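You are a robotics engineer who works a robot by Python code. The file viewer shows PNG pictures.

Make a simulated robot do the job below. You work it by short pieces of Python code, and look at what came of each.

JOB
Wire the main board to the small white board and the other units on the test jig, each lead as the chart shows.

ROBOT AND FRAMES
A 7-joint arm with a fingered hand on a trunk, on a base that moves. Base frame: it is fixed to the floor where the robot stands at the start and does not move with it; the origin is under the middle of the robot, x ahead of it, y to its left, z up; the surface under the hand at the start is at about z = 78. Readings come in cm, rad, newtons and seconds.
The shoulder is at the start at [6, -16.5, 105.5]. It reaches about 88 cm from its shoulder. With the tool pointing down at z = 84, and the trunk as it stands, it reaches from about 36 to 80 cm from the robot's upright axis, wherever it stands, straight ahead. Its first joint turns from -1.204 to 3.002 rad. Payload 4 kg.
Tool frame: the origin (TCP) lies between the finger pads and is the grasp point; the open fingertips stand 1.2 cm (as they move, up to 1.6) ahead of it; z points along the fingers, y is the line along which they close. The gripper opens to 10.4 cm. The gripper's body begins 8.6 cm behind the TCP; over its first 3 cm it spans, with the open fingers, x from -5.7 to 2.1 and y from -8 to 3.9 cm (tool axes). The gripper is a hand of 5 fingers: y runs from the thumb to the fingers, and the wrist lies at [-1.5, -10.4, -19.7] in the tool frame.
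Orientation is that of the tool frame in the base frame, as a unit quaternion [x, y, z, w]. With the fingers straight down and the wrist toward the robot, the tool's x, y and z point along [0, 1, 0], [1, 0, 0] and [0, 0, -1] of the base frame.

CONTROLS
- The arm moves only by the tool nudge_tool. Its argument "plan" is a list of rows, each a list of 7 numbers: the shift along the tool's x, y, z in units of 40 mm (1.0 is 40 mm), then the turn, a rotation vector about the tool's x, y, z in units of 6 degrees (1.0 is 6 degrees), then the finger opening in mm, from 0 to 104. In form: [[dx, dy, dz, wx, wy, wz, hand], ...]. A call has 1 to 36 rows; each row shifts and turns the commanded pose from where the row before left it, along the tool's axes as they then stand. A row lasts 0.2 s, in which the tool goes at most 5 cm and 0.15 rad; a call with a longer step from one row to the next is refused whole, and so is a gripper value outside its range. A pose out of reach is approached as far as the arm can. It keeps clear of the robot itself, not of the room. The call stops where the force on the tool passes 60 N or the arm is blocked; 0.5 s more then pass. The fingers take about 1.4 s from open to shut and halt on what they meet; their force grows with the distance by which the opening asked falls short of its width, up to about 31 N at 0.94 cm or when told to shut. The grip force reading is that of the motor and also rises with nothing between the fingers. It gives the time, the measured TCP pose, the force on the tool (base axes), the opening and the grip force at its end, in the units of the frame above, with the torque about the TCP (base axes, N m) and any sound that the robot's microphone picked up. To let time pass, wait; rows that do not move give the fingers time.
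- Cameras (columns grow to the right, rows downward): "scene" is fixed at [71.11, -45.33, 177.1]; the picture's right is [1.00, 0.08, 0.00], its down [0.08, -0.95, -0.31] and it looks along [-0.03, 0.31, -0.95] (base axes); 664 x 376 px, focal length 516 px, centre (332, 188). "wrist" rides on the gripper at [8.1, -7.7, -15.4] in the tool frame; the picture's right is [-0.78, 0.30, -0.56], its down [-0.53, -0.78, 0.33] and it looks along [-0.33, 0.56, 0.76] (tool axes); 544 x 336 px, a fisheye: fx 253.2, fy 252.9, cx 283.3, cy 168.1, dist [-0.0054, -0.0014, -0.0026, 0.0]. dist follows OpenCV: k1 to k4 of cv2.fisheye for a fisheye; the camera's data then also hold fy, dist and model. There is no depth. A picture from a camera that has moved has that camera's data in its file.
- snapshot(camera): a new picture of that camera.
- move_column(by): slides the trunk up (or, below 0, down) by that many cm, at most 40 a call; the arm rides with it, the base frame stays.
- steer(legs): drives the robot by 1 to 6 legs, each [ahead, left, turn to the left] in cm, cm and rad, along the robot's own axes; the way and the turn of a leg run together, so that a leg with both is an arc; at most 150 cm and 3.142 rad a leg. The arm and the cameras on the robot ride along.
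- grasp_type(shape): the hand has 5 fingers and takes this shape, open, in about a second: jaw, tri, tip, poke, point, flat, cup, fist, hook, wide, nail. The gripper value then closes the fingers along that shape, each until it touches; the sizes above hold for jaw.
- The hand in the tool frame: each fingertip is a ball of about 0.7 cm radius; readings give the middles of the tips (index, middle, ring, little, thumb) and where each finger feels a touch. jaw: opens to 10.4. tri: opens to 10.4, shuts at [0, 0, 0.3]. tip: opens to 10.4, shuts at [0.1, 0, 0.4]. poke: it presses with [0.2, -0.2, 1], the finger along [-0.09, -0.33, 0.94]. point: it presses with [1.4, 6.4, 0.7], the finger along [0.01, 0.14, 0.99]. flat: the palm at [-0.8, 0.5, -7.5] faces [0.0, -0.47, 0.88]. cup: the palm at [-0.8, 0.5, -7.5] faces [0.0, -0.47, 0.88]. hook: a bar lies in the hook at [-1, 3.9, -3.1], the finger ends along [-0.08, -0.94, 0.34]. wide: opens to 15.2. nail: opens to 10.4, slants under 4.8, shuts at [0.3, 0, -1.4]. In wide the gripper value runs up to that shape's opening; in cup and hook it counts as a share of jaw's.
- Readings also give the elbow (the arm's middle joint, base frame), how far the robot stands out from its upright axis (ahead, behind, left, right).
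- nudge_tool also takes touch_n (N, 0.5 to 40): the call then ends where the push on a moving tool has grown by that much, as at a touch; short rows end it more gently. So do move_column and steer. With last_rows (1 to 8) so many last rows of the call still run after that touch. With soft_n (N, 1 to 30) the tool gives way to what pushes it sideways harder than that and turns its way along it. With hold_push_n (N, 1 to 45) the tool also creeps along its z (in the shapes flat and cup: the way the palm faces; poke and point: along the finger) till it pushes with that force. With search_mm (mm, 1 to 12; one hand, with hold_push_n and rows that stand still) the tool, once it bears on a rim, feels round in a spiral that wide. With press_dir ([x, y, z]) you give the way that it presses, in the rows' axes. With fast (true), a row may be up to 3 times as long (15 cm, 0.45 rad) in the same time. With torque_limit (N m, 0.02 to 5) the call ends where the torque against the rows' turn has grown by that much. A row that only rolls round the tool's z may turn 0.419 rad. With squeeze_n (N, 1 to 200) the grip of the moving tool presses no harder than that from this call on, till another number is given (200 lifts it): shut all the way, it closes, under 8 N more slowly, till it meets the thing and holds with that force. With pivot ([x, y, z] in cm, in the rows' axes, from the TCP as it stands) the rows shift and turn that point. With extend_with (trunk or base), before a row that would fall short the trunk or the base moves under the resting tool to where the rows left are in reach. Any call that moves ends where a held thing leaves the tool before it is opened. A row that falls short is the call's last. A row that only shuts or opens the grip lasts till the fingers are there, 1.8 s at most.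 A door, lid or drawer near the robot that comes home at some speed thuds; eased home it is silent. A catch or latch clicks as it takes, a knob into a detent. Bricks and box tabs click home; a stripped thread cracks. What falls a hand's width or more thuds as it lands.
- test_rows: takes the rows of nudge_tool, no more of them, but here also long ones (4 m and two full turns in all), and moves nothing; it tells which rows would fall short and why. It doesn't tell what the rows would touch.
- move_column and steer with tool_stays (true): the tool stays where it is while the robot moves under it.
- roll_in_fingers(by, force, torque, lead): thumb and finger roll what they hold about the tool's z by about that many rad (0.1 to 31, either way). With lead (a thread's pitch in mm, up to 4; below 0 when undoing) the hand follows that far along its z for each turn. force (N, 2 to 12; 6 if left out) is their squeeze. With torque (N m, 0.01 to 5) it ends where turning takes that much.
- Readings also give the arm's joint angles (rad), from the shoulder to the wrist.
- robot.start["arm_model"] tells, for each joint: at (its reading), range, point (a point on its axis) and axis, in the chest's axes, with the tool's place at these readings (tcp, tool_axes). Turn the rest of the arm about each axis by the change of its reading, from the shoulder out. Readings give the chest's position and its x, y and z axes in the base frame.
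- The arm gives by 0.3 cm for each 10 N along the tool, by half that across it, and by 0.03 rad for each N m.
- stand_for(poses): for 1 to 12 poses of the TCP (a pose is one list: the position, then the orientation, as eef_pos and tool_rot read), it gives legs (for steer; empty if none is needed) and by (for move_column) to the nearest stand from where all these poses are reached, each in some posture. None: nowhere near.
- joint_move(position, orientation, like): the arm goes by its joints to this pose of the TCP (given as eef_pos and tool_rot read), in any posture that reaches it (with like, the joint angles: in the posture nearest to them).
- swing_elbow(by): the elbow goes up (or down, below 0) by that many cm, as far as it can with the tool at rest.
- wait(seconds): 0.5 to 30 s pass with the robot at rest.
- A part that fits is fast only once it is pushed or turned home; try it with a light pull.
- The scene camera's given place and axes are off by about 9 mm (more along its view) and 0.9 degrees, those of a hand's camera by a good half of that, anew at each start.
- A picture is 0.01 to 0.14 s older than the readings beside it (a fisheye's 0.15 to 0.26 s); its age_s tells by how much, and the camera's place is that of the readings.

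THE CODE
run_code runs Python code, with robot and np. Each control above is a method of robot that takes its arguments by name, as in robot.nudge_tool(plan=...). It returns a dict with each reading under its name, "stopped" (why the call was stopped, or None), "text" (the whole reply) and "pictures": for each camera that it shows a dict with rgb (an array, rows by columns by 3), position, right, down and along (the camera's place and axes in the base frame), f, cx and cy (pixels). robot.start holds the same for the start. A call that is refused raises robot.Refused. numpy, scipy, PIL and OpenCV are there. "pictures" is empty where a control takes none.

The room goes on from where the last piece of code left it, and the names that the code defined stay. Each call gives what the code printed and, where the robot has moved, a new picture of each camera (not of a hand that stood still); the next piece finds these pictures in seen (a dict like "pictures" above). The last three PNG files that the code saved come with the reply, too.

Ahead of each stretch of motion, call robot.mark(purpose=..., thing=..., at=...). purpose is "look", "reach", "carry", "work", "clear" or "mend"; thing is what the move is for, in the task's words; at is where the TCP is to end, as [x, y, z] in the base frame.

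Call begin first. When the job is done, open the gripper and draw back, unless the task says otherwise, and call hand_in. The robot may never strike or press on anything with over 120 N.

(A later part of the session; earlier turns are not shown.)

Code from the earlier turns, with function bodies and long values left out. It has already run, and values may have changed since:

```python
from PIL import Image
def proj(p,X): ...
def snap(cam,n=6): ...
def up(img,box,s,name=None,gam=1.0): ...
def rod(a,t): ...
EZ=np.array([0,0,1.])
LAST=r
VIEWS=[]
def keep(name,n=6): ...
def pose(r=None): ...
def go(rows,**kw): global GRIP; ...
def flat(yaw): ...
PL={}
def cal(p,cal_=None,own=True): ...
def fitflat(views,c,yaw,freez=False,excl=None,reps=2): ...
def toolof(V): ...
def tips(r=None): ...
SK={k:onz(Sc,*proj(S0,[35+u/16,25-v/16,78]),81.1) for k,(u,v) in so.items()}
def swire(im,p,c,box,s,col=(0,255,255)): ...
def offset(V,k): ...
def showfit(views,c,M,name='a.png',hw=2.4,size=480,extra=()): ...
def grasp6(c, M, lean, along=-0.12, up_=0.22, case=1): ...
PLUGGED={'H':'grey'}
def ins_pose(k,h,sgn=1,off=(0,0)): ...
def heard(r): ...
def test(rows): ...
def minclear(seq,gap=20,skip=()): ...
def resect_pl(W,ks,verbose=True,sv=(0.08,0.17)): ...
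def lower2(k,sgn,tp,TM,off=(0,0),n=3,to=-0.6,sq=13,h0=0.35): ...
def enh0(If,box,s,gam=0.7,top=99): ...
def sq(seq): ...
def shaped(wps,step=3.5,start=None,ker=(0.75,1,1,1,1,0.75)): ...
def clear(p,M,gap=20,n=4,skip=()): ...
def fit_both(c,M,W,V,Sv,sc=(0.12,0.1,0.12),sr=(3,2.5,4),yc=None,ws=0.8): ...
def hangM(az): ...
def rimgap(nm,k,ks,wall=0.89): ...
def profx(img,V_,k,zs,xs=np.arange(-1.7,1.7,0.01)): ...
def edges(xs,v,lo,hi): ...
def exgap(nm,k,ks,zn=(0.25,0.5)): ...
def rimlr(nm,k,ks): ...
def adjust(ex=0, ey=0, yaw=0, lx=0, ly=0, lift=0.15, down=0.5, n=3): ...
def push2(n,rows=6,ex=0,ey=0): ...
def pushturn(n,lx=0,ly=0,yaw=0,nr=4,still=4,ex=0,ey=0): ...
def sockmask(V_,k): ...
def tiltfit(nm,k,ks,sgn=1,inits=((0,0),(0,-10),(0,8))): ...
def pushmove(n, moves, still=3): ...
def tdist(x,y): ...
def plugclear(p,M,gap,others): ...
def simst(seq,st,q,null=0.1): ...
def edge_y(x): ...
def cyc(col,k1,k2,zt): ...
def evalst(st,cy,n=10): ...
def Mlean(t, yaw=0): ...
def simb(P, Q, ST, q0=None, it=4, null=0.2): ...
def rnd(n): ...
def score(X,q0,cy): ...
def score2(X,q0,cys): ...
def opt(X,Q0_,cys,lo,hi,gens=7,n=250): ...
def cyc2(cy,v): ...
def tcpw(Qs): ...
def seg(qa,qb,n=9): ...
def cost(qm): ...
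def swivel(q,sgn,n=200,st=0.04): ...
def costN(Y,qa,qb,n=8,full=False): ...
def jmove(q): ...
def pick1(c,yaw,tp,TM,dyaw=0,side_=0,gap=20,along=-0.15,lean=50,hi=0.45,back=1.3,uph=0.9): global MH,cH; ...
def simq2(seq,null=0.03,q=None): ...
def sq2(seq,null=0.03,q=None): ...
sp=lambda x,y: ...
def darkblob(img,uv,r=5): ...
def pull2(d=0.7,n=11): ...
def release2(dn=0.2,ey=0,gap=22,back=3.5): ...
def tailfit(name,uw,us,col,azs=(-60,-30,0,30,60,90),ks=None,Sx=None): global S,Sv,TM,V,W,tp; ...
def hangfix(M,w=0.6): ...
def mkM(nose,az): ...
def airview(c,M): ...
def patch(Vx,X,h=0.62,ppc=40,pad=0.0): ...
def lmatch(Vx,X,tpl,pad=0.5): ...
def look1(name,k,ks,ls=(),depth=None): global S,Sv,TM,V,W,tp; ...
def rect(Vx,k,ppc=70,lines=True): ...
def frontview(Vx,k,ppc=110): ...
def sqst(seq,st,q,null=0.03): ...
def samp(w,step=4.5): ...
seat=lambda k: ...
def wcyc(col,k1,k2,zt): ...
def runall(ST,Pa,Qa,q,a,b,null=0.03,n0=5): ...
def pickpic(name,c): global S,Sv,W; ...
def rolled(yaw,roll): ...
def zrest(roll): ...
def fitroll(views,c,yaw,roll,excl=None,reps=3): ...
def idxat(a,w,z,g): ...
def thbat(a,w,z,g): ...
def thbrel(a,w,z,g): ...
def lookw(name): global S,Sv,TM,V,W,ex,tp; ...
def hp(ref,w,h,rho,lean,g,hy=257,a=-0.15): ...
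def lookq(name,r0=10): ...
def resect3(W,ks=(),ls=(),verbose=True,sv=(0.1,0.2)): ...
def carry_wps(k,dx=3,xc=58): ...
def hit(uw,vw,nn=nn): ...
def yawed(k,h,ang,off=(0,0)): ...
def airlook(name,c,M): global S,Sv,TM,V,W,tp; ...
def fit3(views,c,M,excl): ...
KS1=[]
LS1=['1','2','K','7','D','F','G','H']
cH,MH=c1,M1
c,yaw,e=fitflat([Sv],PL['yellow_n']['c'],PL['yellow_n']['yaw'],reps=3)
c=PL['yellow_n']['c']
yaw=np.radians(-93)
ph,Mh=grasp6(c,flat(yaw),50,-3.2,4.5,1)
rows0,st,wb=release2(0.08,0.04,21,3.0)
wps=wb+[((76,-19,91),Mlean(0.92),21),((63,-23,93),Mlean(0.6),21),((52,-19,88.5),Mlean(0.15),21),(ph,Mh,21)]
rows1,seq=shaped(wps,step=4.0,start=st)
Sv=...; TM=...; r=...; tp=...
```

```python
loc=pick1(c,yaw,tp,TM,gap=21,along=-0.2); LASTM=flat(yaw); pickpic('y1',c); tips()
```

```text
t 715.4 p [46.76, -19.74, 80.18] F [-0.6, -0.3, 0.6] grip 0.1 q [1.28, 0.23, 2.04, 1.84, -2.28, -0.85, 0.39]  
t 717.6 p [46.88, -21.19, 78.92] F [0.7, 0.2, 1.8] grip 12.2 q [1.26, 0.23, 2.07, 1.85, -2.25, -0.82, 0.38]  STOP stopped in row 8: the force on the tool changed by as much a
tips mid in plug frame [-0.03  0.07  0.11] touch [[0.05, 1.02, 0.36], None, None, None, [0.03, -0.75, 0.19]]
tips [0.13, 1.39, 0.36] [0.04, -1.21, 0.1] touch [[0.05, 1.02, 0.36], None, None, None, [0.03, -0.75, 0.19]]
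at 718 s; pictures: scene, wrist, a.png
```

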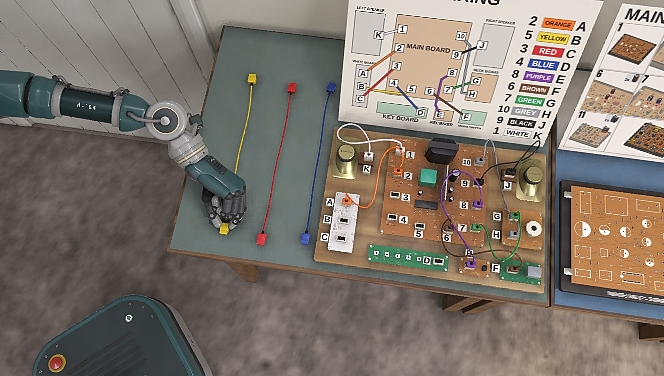

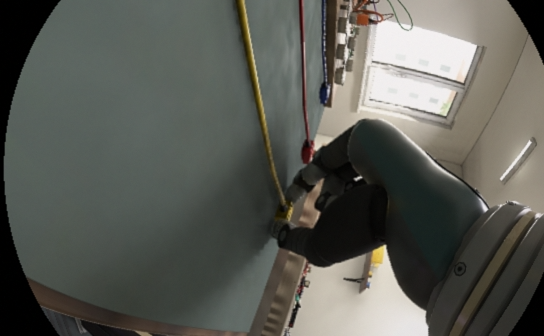

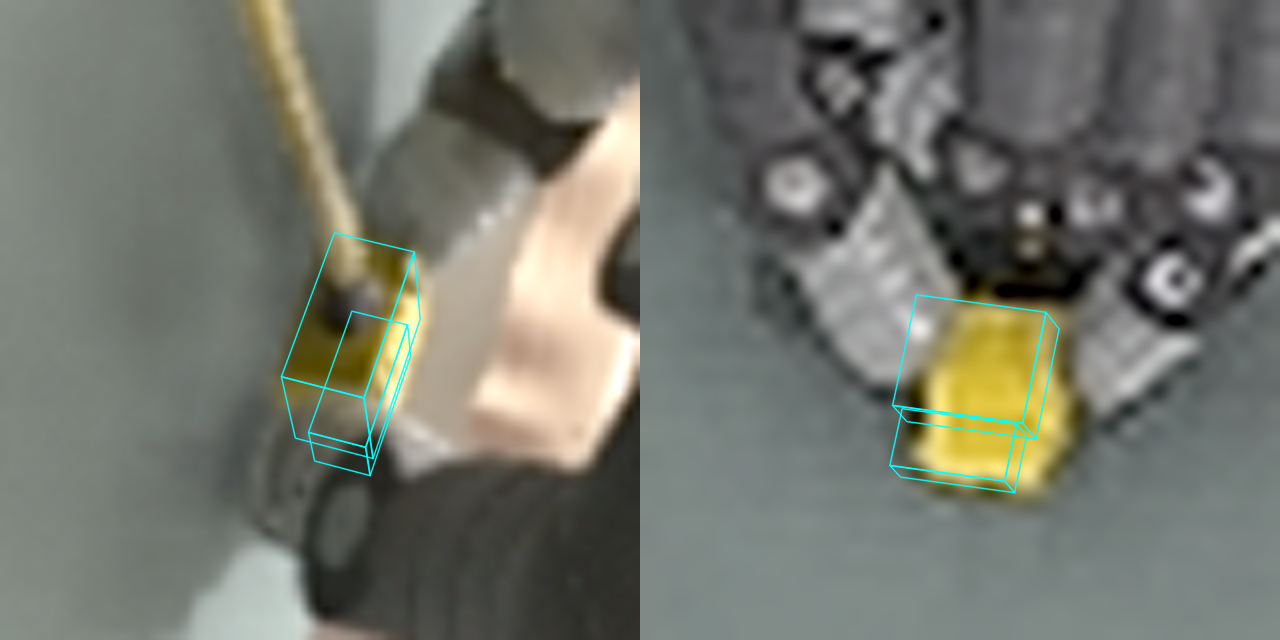

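```python
print(LAST['text'][-420:])
W=VIEWS[-1]; V=resect_pl(W,['red_n','blue_n']); ft=np.array(LAST['fingertips'])
c1,M1=fit_both(cH+[0,0.15,0],MH,W,V,Sv,sc=(0.15,0.1,0.15),sr=(4,5,3),yc=(ft[0,1]+ft[4,1])/2+0.015); print(cH,c1,M1,M1.T@((ft[0]+ft[4])/2-c1))
def carry_wps(k,xc=58,ya=-25):
    p0,M0=pose(); ph,Mh=ins_pose(k,0.9,1); xt=ph[0]; yt=edge_y(xt)-2; Q_=rod(EZ,np.radians(ya))
    w1=[(p0+[0.1,0.6,2.5],M0,0),(p0+[1,9,17],Mlean(0.12),0),((p0[0]+3,p0[1]+15,110.8),Mlean(0.25,5),0)]
    w2=[((max(p0[0]+6,xc),-36,110.8),Mlean(0.3,-5),0),((xt,yt-6,100),Mlean(0.55,ya*0.6),0),((xt,yt-3,92),Mlean(0.8,ya),0)]
    w3=[(ph+[-0.5,-3.5,2.5],Q_@Mh,0),(ph+[-0.4,-0.3,0.6],rod(EZ,np.radians(ya*0.7))@Mh,0),(ph,Mh,0)]
    return w1,w2,w3
cH,MH=c1,M1
w1,w2,w3=carry_wps('B')
rows,seq=shaped(w1+w2+w3,step=3.2,start=(*pose(),0)); print(len(rows),minclear(seq[3:],10)); _=sq2(seq); print(clear(*ins_pose('B',-0.9,1),10,4,('SB',)))
```

```text
[2.269, -3.316]
trunk travel left (down, up): [-63.8, 27.2]
robot x, y, heading: [9.44, -54.21, 2.247]
stands out: [44.4, 24.0, 24.0, 58.0]
chest position: [9.75, -53.85, 114.33]
chest axes: [[-0.6226, 0.7825, -0.0017], [-0.7825, -0.6226, 0.0032], [0.0015, 0.0033, 1.0]]
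stopped in row 8: the force on the tool changed by as much as was asked; the commanded pose now lies on the row's line, as far along as the tool got
resect  red_n(-2.1,0.2|14) blue_n(-1.3,-0.5|15) 
  x [ 0.11 -0.01  0.02 -0.04  0.14 -0.01] res [0.5 0.4]
both dx [-0.01  0.02 -0.03  0.9  -0.56 -0.26  0.02  0.01 -0.01] e [np.float64(10.2), np.float64(18.1)]
[ 0.1 -0.1  0.5] [0.09 0.08 0.46] [[-0.65 -0.03 -0.76]
 [-0.01  1.   -0.02]
 [ 0.76 -0.01 -0.65]] [-0.18  0.02  0.15]
44 (1.41, 'SB', 'nail', 40)
n 44 min 0.39 at 22 [ 2.04  0.64  1.    2.13 -1.99 -0.86 -0.64] end 0.62 [ 2.35  1.33  1.51  1.83 -0.53 -1.17 -1.24] err 0.00 min|q6| 0.78 elbow z 103
[(0.28, 'whiteb', 'nail'), (1.54, 'SC', 'rng'), (2.23, 'jig', 'litK'), (2.37, 'SA', 'idxtip')]
at 718 s; pictures: a.png
```

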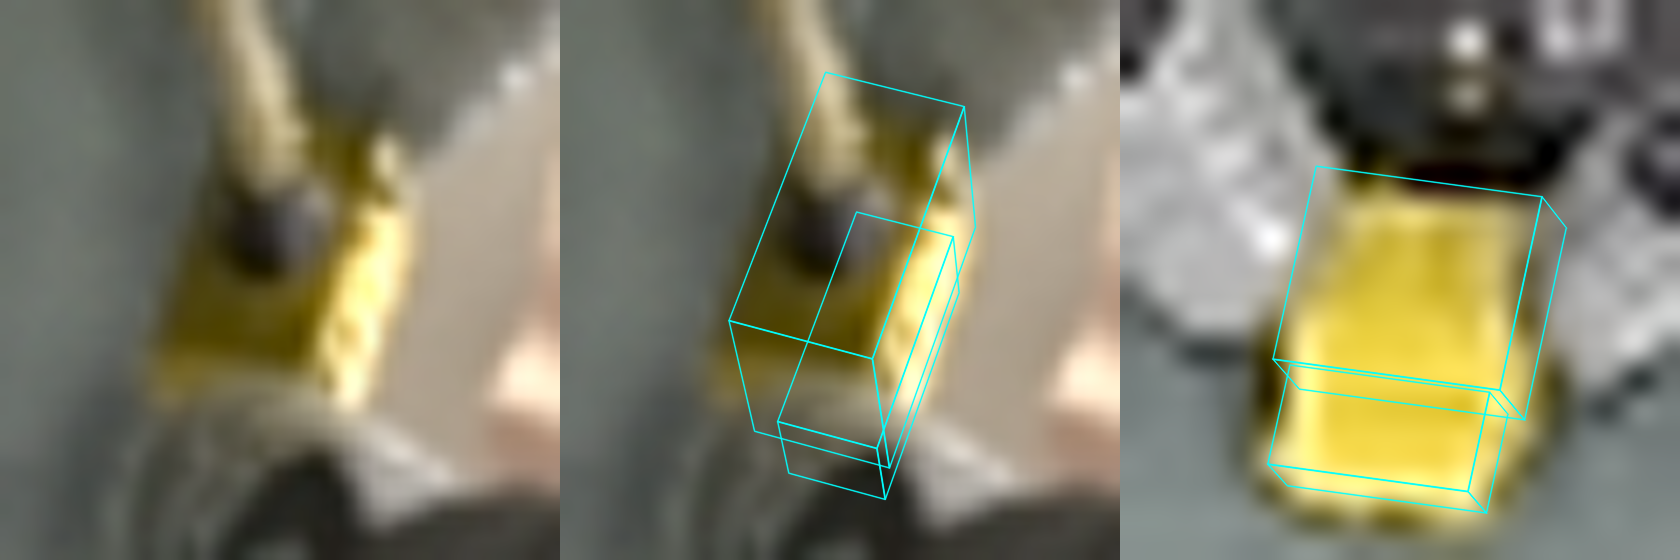

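```python
GRIP=0
robot.mark(purpose='carry',thing='yellow lead to socket B',at=[float(v) for v in w3[-1][0]])
rows,seq=shaped(w1+w2[:2],step=3.2); print(len(rows),test(rows))
r=go([[0]*7]+rows,squeeze_n=12.5); tips()
```

```text
31 True
t 725.0 p [69.69, -37.62, 99.97] F [0.7, 0.8, 0.5] grip 5.6 q [2.94, 0.79, 0.78, 1.94, -1.74, -0.39, -0.74]  
tips [0.15, 1.39, 0.38] [0.09, -1.31, 0.28] touch [[0.17, 0.9, 0.32], None, None, None, [0.13, -0.74, 0.31]]
at 725 s; pictures: scene, wrist
```

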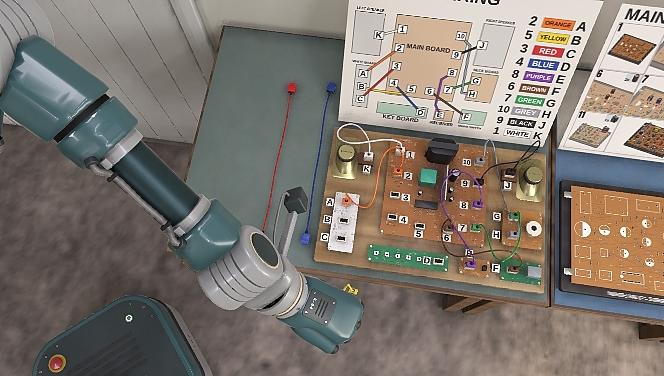

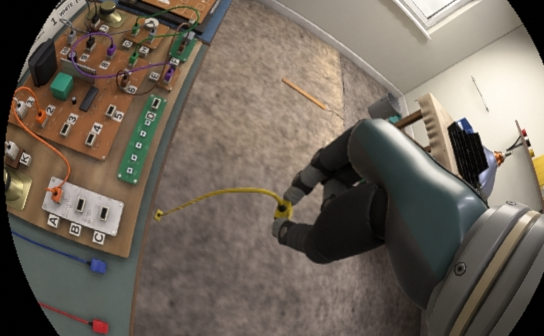

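```python
rows,seq=shaped(w2[2:]+w3,step=2.6); print(len(rows),minclear(seq,10)); _=sq2(seq)
if test(rows):
    r=go(rows); tips()
    KS1=['3','4','5']; LS1=['A','B','C','1','2','3','4','5','K','7','D']
    W=keep('yB1',10); S=snap('scene',10); Sv=cal(S); V=resect3(W,KS1,LS1)
    ft=np.array(LAST['fingertips']); c1,M1=fit_both(cH,MH,W,V,Sv,sr=(3,6,3),yc=(ft[0,1]+ft[4,1])/2+0.015); print(c1,M1,M1.T@((ft[0]+ft[4])/2-c1))
    pc=toolof(V)[0]; wb=(255,185,325,235); a=enh0(W['rgb'],wb,14,0.85); u,v=proj(Sv,pc).astype(int); bx=(u-14,v-16,u+14,v+19); b=enh0(S['rgb'],bx,20,0.85); swire(a,V,SK['B'],wb,14,(0,0,255)); swire(b,Sv,SK['B'],bx,20,(0,0,255))
    Image.fromarray(np.hstack([a,b])).save('b.png')
```

```text
21 (1.41, 'SB', 'nail', 20)
n 21 min 0.06 at 0 [ 2.9   0.8   0.8   1.94 -1.69 -0.41 -0.76] end 0.53 [ 2.43  1.32  1.45  1.83 -0.53 -1.16 -1.27] err 0.00 min|q6| 0.41 elbow z 119
t 732.9 p [69.91, -19.42, 83.76] F [0.2, 1.0, 0.7] grip 5.6 q [2.57, 1.32, 1.33, 1.83, -0.54, -1.16, -1.29]  
tips [0.15, 1.39, 0.38] [0.09, -1.31, 0.28] touch [[0.15, 0.92, 0.41], None, None, None, [0.16, -0.72, 0.37]]
resect3  3(-0.91) 4(-0.92) 5(-0.90) LA(0.93) LB(0.85) LC(0.85) L1(0.90) L2(0.85) L3(0.85) L4(0.90) L5(0.90) LK(0.91) L7(0.29) LD(0.68) res [0.3 0.2 0.1 0.3 0.3 0.1 0.1 0.2 0.2 0.3]
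both dx [ 0.06 -0.05  0.18 -0.51 -2.92  3.85 -0.02  0.06 -0.01] e [np.float64(11.0), np.float64(22.3)]
[0.15 0.02 0.65] [[-0.69  0.03 -0.73]
 [ 0.06  1.   -0.02]
 [ 0.73 -0.05 -0.69]] [-0.21  0.03  0.24]
at 733 s; pictures: scene, wrist, a.png, b.png
```

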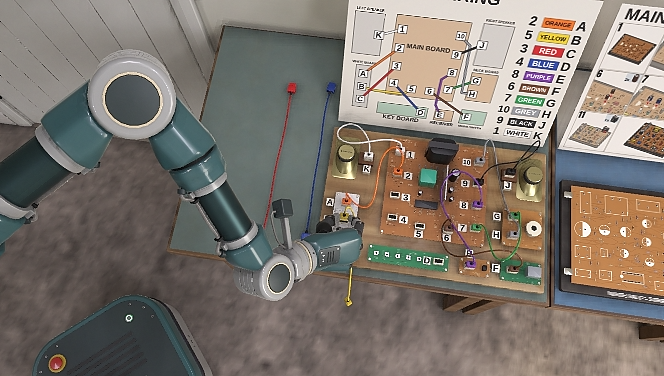

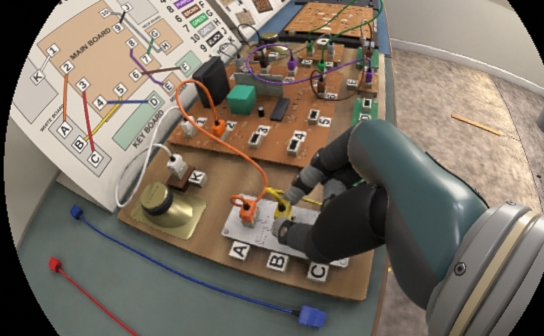

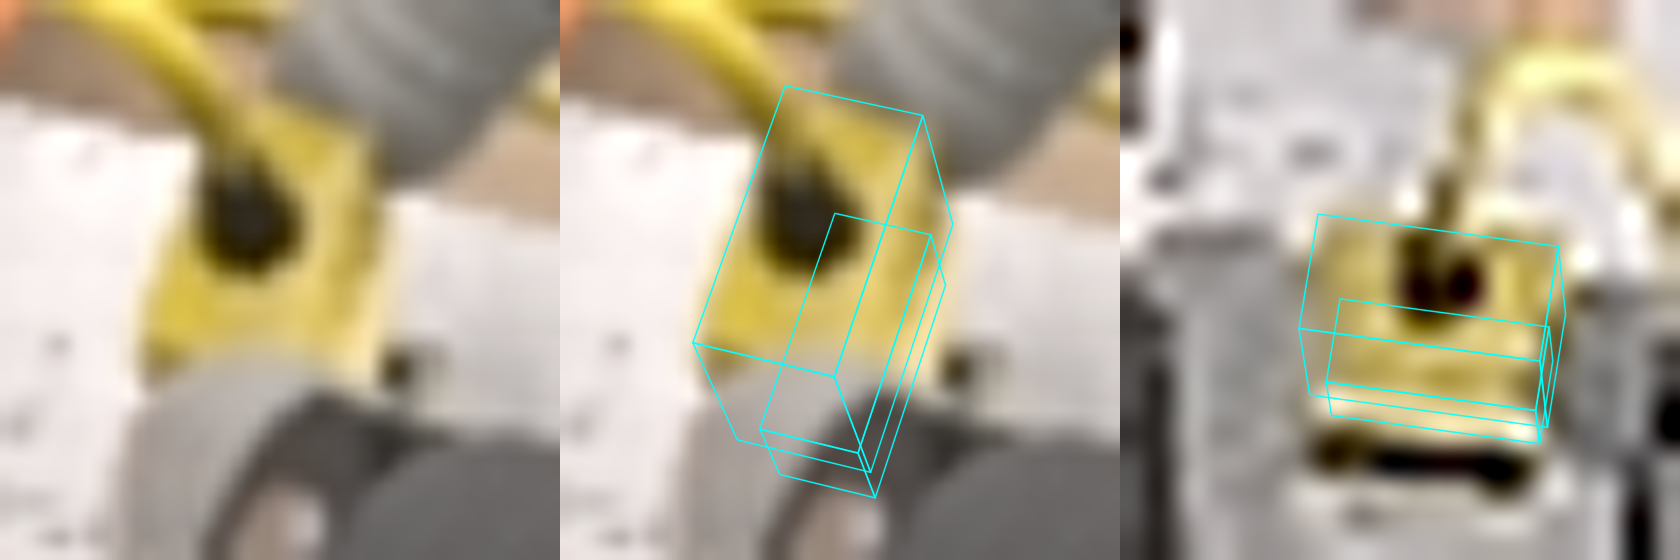

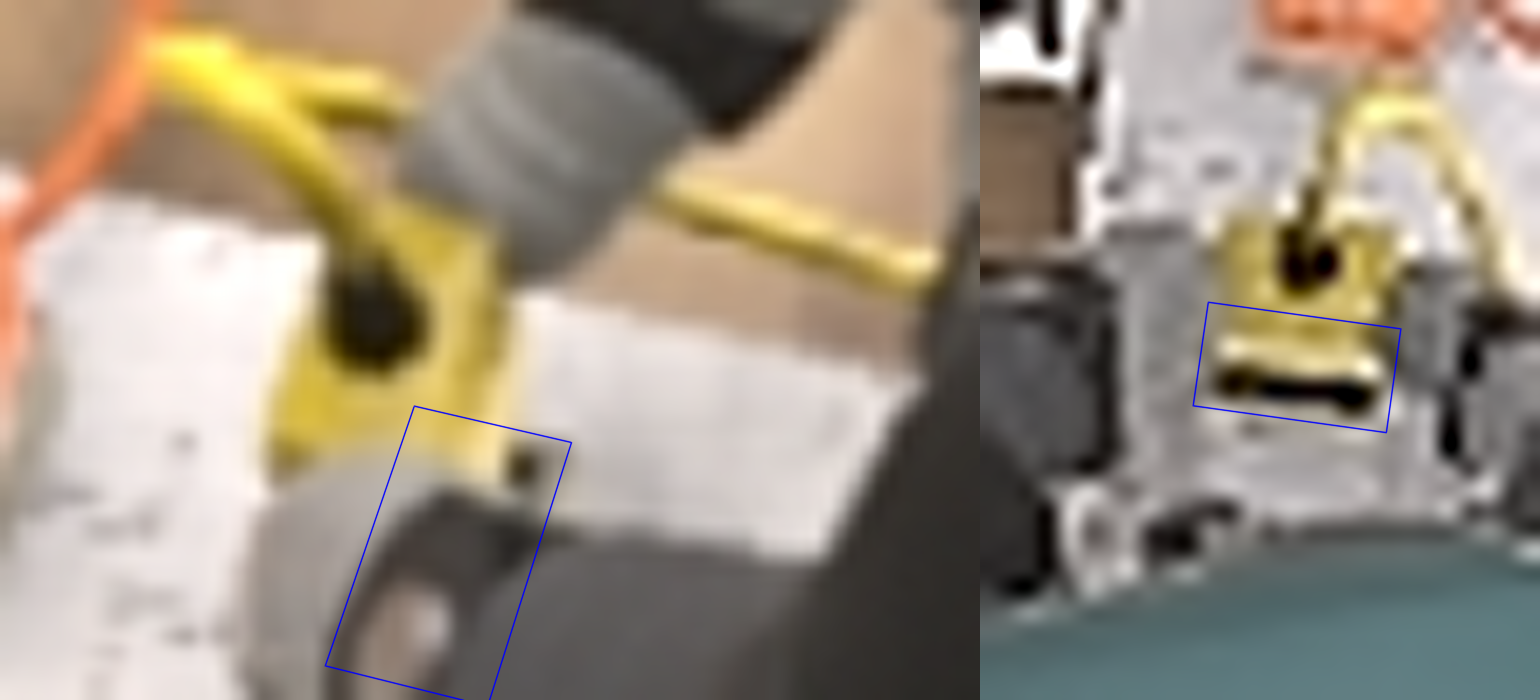

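```python
cH=np.array([0.16,0.04,0.6]); MH=M1@rod(np.array([0,0,1.]),np.radians(-2.5)); tp,TM=offset(V,'B')
robot.mark(purpose='work',thing='yellow plug into socket B',at=[float(v) for v in ins_pose('B',-0.9,1)[0]])
zr=lower2('B',1,tp,TM,off=(-0.02,0))
look1('yB2','B',KS1,LS1)
```

```text
nose tip - socket (ex,ey,z): 0.00 0.05 0.99  nose lean x 1.2 y -2.5 yaw -1.0  tool-reading [-0.09  0.04  0.08]
t 735.6 p [69.8, -19.66, 83.01] F [0.2, -0.8, 1.7] grip 10.6 q [2.57, 1.37, 1.33, 1.8, -0.55, -1.21, -1.27]  STOP stopped in row 11: the force on the tool changed by as much 
depth 0.26 []
nose tip - socket (ex,ey,z): 0.01 -0.03 0.06  nose lean x 0.3 y -0.4 yaw 1.2  tool-reading [ 0.07  0.13 -0.12]
tips [0.05, 1.36, 0.37] [0.05, -1.33, 0.25] touch [[0.13, 0.88, 0.42], None, None, None, [0.03, -0.72, 0.22]]
at 736 s; pictures: scene, wrist, a.png
```

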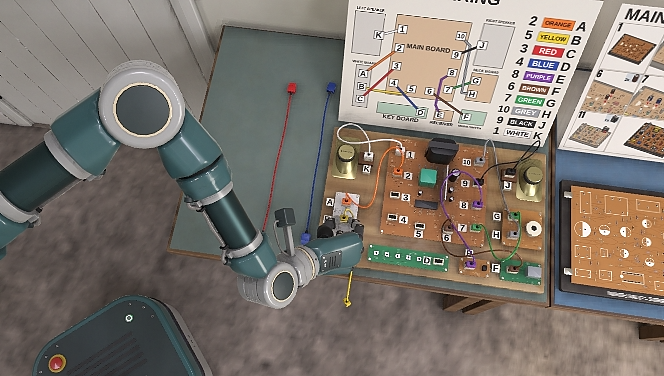

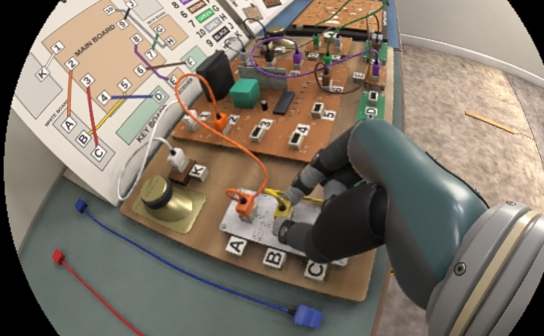

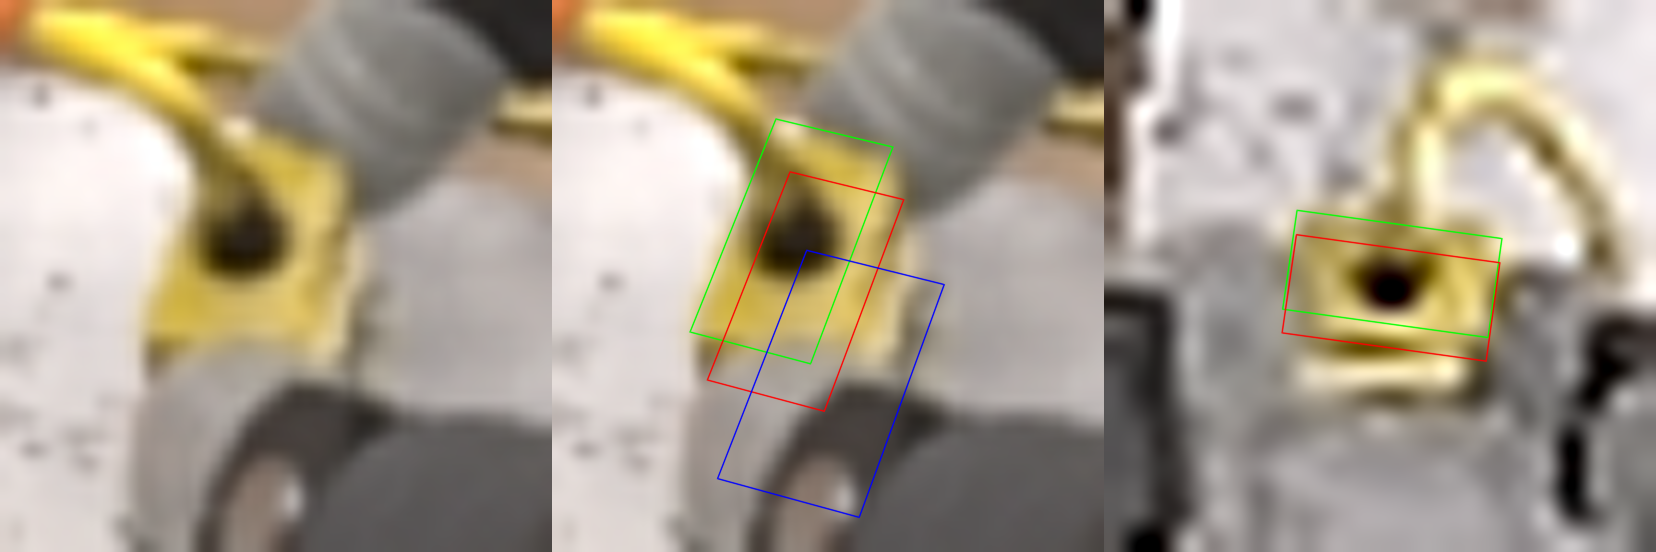

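```python
ft=np.array(LAST['fingertips']); c1,M1=fit_both(cH,MH,W,V,Sv,sc=(0.1,0.1,0.08),sr=(3,5,2),yc=(ft[0,1]+ft[4,1])/2+0.015); print(c1,M1)
cH0,MH0=cH,MH; cH,MH=c1,M1; tp,TM=offset(V,'B')
```

```text
both dx [-0.02 -0.02  0.02  0.82  0.27  1.36  0.02  0.02  0.01] e [np.float64(10.6), np.float64(21.9)]
[0.14 0.02 0.62] [[-0.68  0.   -0.73]
 [ 0.04  1.   -0.03]
 [ 0.73 -0.05 -0.68]]
nose tip - socket (ex,ey,z): 0.02 -0.03 0.03  nose lean x 1.7 y -0.2 yaw 0.4  tool-reading [ 0.07  0.13 -0.12]
at 736 s; pictures: a.png
```

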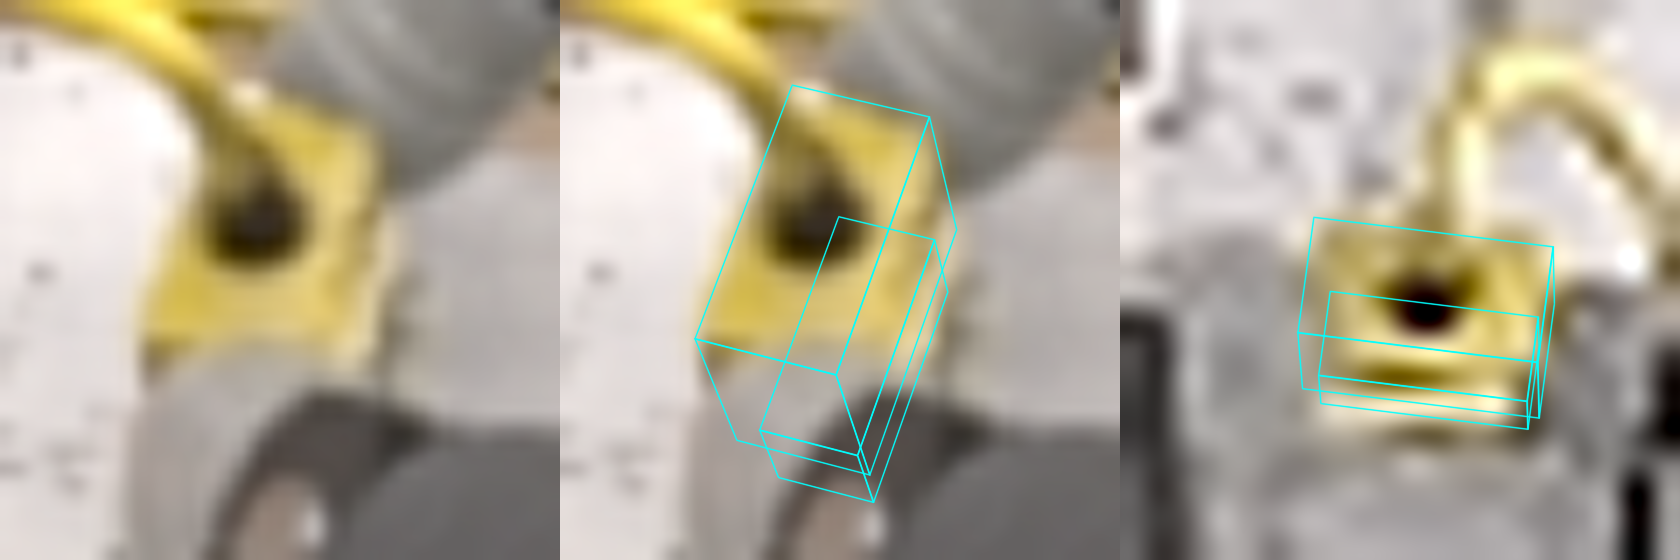

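```python
zr=pose()[0][2]+0.12-0.15
r=pushmove(5,[(-0.02,-0.02,0),(-0.04,-0.05,-0.4)],3); print(heard(r))
look1('yB3','B',KS1,LS1)
```

```text
t 736.9 p [69.74, -19.49, 82.78] F [1.2, -0.2, 5.3] grip 13.1 q [2.57, 1.37, 1.33, 1.8, -0.54, -1.21, -1.27]  
push 5: depth -0.20 moved ex -0.07 ey 0.17 dz -0.23
[]
nose tip - socket (ex,ey,z): 0.01 -0.00 -0.09  nose lean x 1.8 y -0.2 yaw 0.4  tool-reading [ 0.11 -0.02 -0.01]
tips [0.05, 1.36, 0.37] [0.04, -1.16, 0.19] touch [[0.15, 0.94, 0.38], None, None, None, [0.07, -0.73, 0.32]]
at 737 s; pictures: scene, wrist, a.png
```

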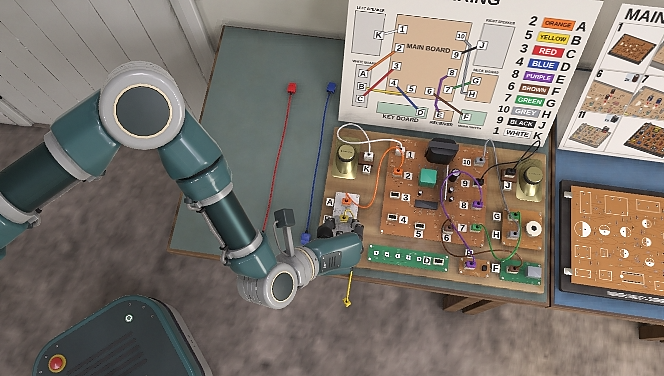

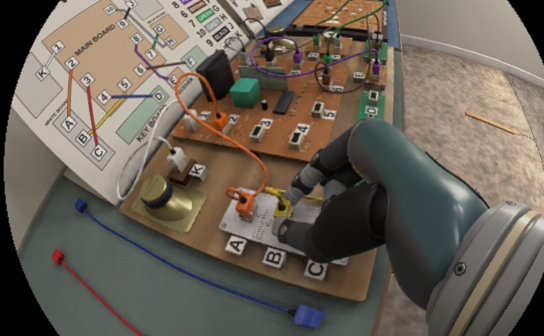

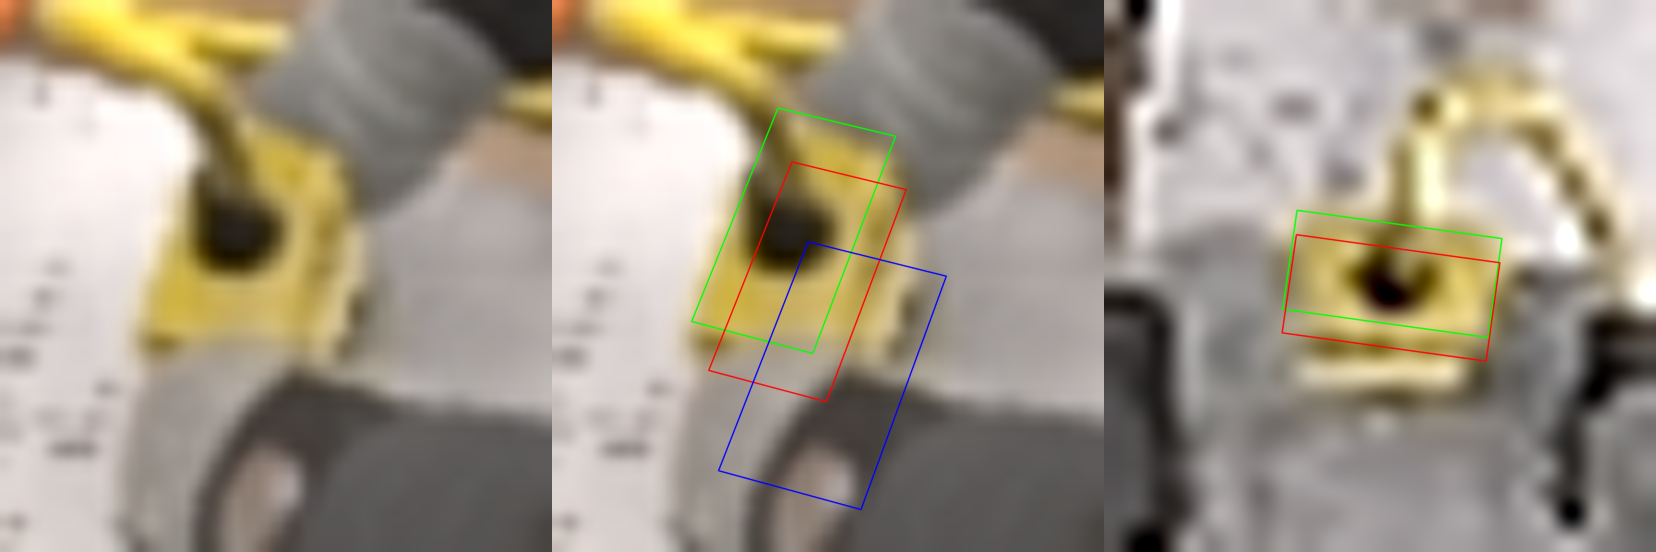

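```python
r=pushmove(3.5,[(0.02,-0.05,0),(0.03,-0.1,0),(0.03,-0.15,0),(0.03,-0.19,0)],3); print(heard(r))
look1('yB4','B',KS1,LS1)
```

```text
t 738.5 p [69.73, -19.74, 82.68] F [-0.3, -0.3, 2.7] grip 12.8 q [2.57, 1.37, 1.33, 1.8, -0.54, -1.21, -1.27]  
push 3.5: depth -0.30 moved ex 0.00 ey -0.25 dz -0.10
[]
nose tip - socket (ex,ey,z): 0.03 -0.16 -0.13  nose lean x 1.7 y -0.1 yaw -0.0  tool-reading [0.13 0.07 0.06]
tips [0.05, 1.36, 0.37] [0.04, -1.16, 0.19] touch [[0.11, 0.88, 0.44], None, None, None, [0.06, -0.67, 0.3]]
at 739 s; pictures: scene, wrist, a.png
```

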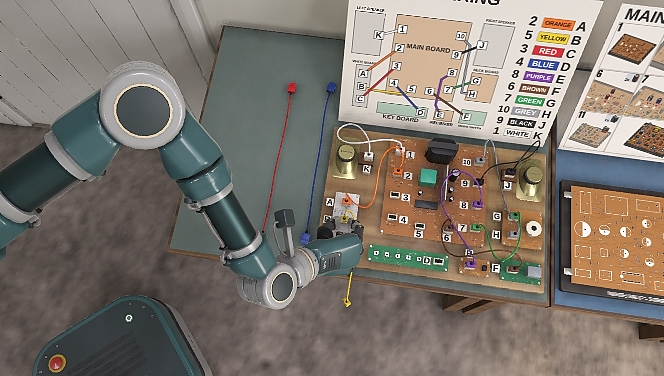

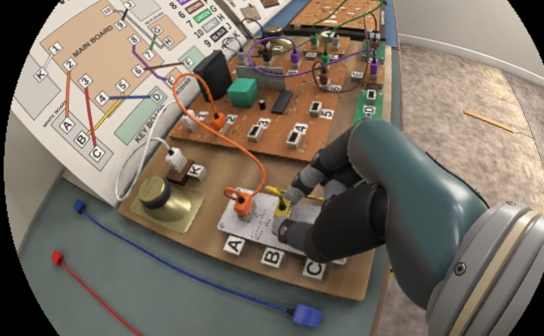

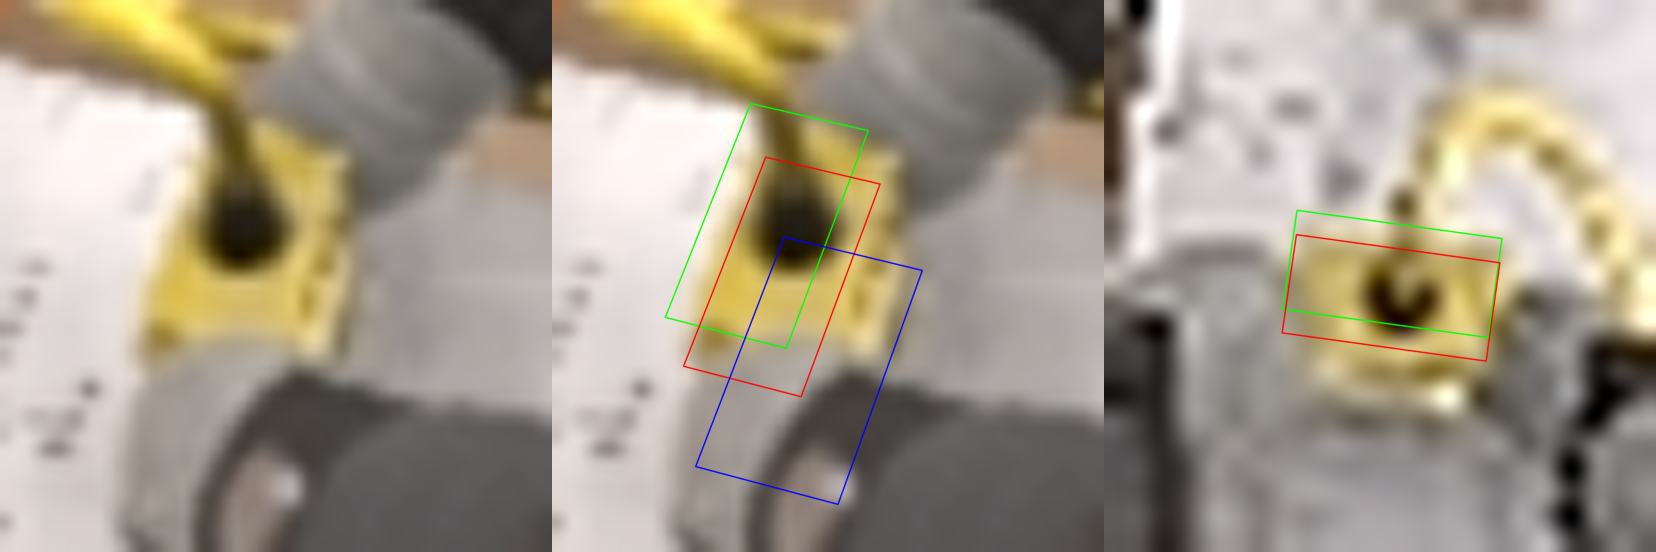

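```python
r=pushmove(10,[(0,0,0),(-0.01,0.02,0),(-0.02,0.04,0)],4); print(heard(r))
look1('yB5','B',KS1,LS1)
```

```text
t 740.3 p [69.91, -19.81, 82.45] F [0.2, -2.0, 8.4] grip 12.6 q [2.58, 1.38, 1.34, 1.79, -0.53, -1.21, -1.28]  
push 10: depth -0.53 moved ex 0.18 ey -0.06 dz -0.23
[]
nose tip - socket (ex,ey,z): 0.08 -0.24 -0.43  nose lean x 1.8 y 0.1 yaw -0.1  tool-reading [-0.    0.06 -0.02]
tips [0.26, 1.34, 0.38] [0.24, -1.16, 0.19] touch [[0.21, 0.95, 0.28], None, None, None, [0.13, -0.69, 0.23]]
at 740 s; pictures: scene, wrist, a.png
```

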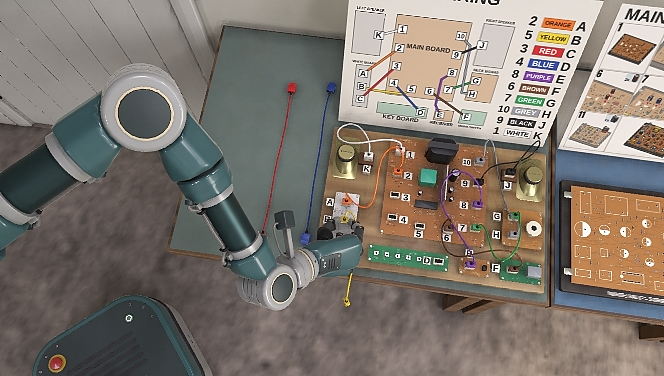

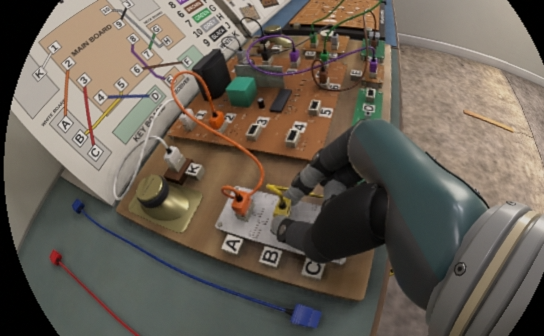

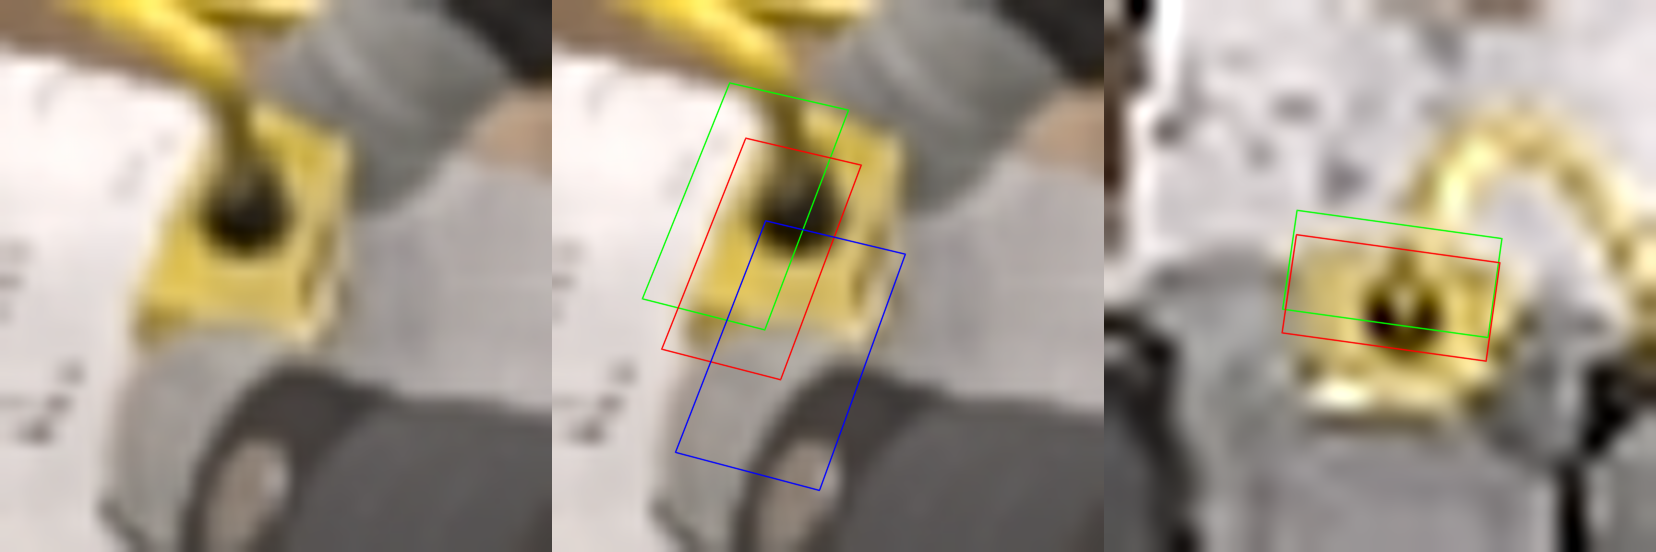

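```python
r=pushmove(8,[(-0.02,0.07,0),(-0.04,0.14,0),(-0.06,0.21,0),(-0.07,0.27,0)],3); print(heard(r))
look1('yB6','B',KS1,LS1)
```

```text
t 741.8 p [69.84, -19.58, 82.44] F [1.0, -2.4, 7.2] grip 13.2 q [2.58, 1.38, 1.34, 1.8, -0.53, -1.2, -1.28]  
push 8: depth -0.54 moved ex -0.08 ey 0.23 dz -0.01
[]
nose tip - socket (ex,ey,z): -0.01 -0.05 -0.46  nose lean x 1.8 y -0.0 yaw -0.2  tool-reading [-0.02  0.02 -0.04]
tips [0.26, 1.34, 0.38] [0.24, -1.16, 0.19] touch [[0.17, 0.83, 0.29], None, None, None, [0.17, -0.77, 0.28]]
at 742 s; pictures: scene, wrist, a.png
```

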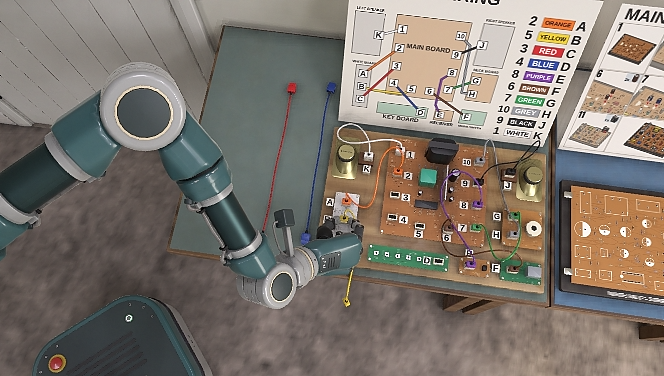

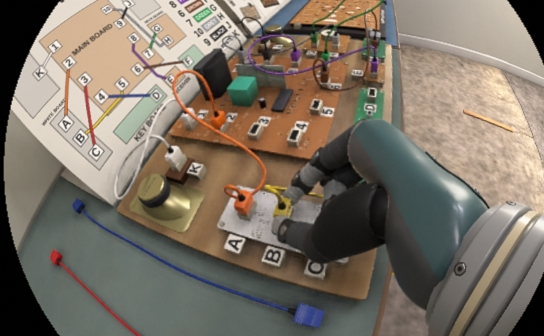

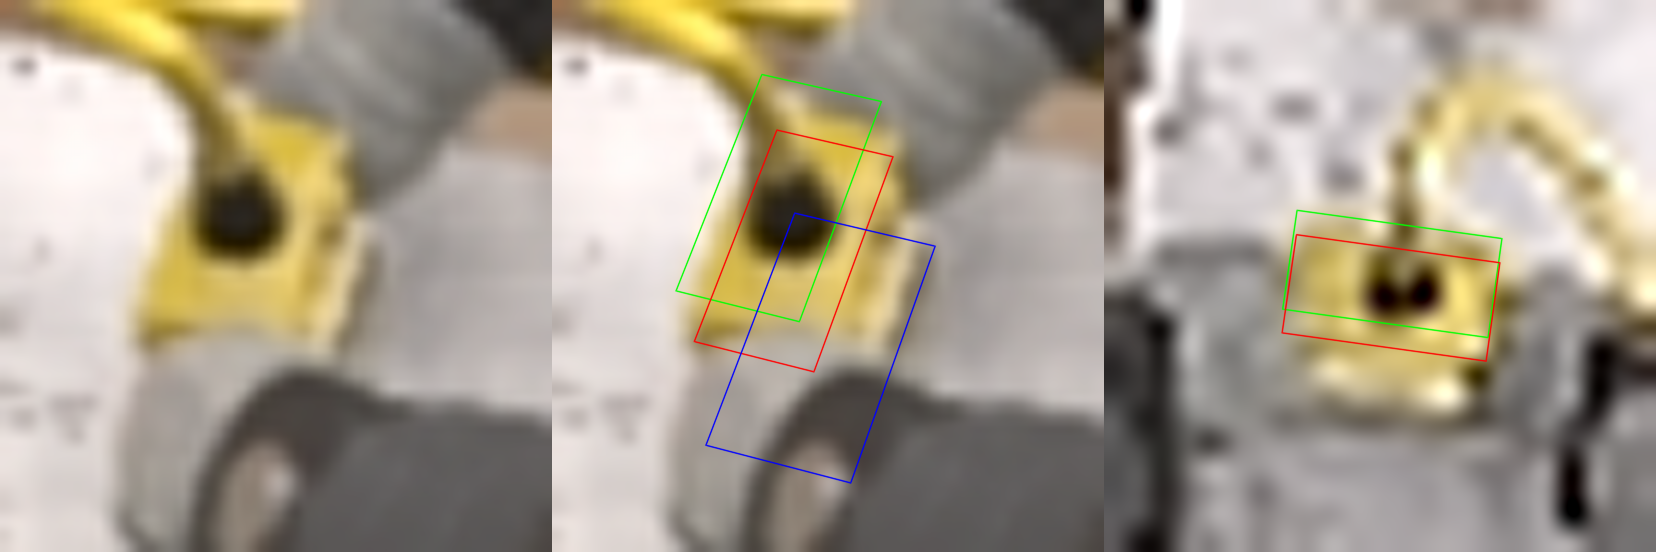

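```python
r=pushmove(12.5,[(0.01,-0.01,0),(0.02,-0.03,0)],5); print(heard(r))
look1('yB7','B',KS1,LS1,depth=0.9)
```

```text
t 743.6 p [69.73, -19.63, 81.99] F [0.0, -3.3, 10.7] grip 13.1 q [2.58, 1.39, 1.34, 1.78, -0.52, -1.2, -1.28] ['heard: snap'] 
push 12.5: depth -0.99 moved ex -0.11 ey -0.06 dz -0.45
['heard: snap']
nose tip - socket (ex,ey,z): 0.01 -0.07 -0.85  nose lean x 1.8 y 0.1 yaw -0.1  tool-reading [0.11 0.05 0.02]
tips [0.26, 1.34, 0.38] [0.24, -1.16, 0.19] touch [[0.24, 0.93, 0.33], None, None, None, [0.08, -0.72, 0.15]]
at 744 s; pictures: scene, wrist, a.png
```

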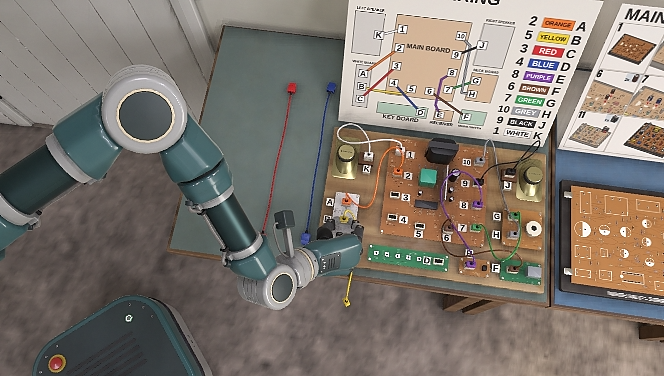

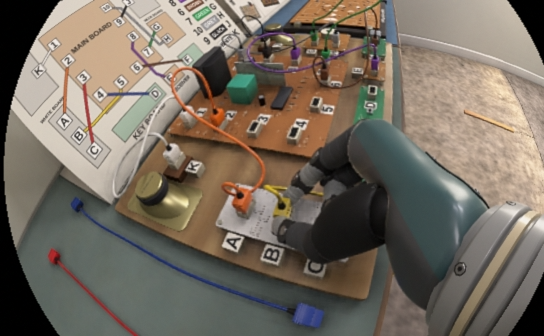

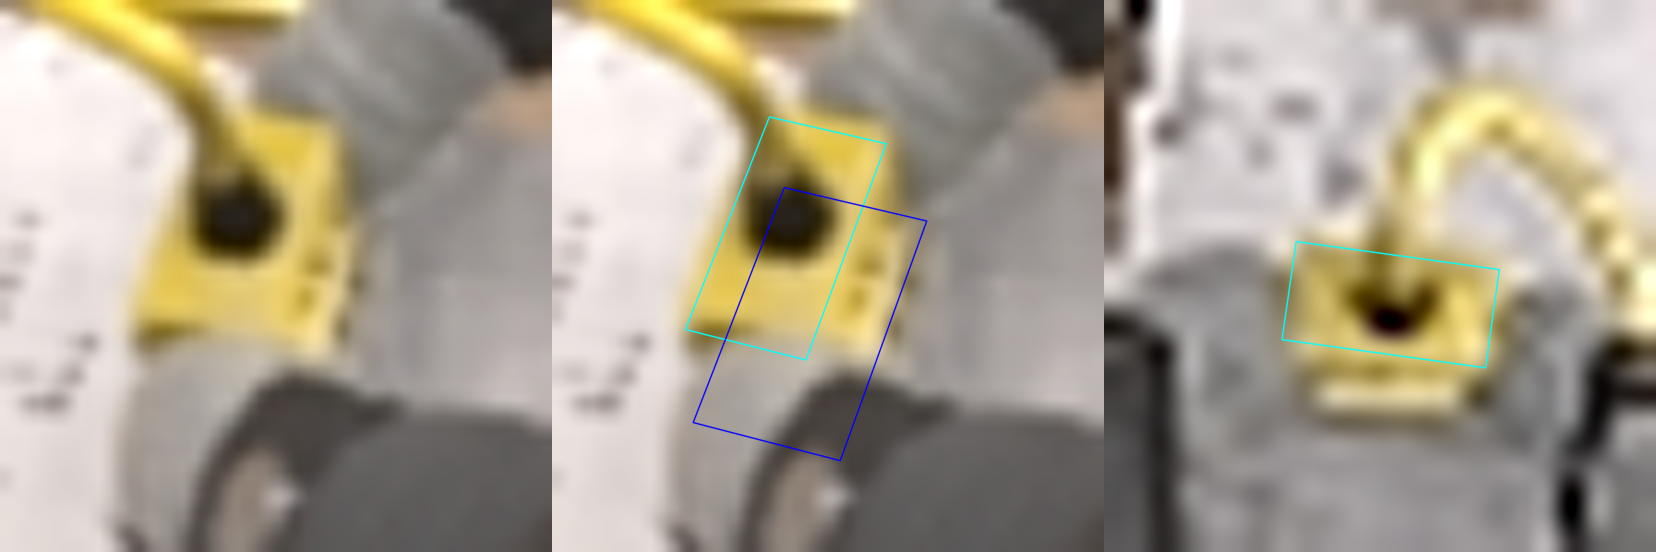

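```python
r=pushmove(13,[(0,-0.03,0),(0,-0.06,0)],2); print(heard(r))
r=pull2(1.25,16.5); tips()
look1('yB8','B',KS1,LS1,depth=0.9)
```

```text
t 744.5 p [69.73, -19.64, 81.96] F [1.4, -2.9, 12.0] grip 13.1 q [2.58, 1.39, 1.35, 1.78, -0.52, -1.2, -1.28]  
push 13: depth -1.02 moved ex 0.00 ey -0.01 dz -0.03
[]
t 746.9 p [69.62, -19.59, 82.23] F [3.1, -1.4, -4.7] grip 12.9 q [2.57, 1.37, 1.34, 1.8, -0.54, -1.21, -1.27]  
rose 0.27 ['mean force: [3.38, -0.69, -5.79]']
tips [0.21, 1.39, 0.38] [-0.07, -1.13, 0.17] touch [[0.19, 1.02, 0.41], None, None, None, [0.07, -0.62, 0.22]]
nose tip - socket (ex,ey,z): -0.15 -0.01 -0.56  nose lean x 1.3 y -0.3 yaw 0.1  tool-reading [0.08 0.08 0.07]
tips [0.21, 1.39, 0.38] [-0.07, -1.13, 0.17] touch [[0.19, 1.02, 0.41], None, None, None, [0.07, -0.62, 0.22]]
at 747 s; pictures: scene, wrist, a.png
```

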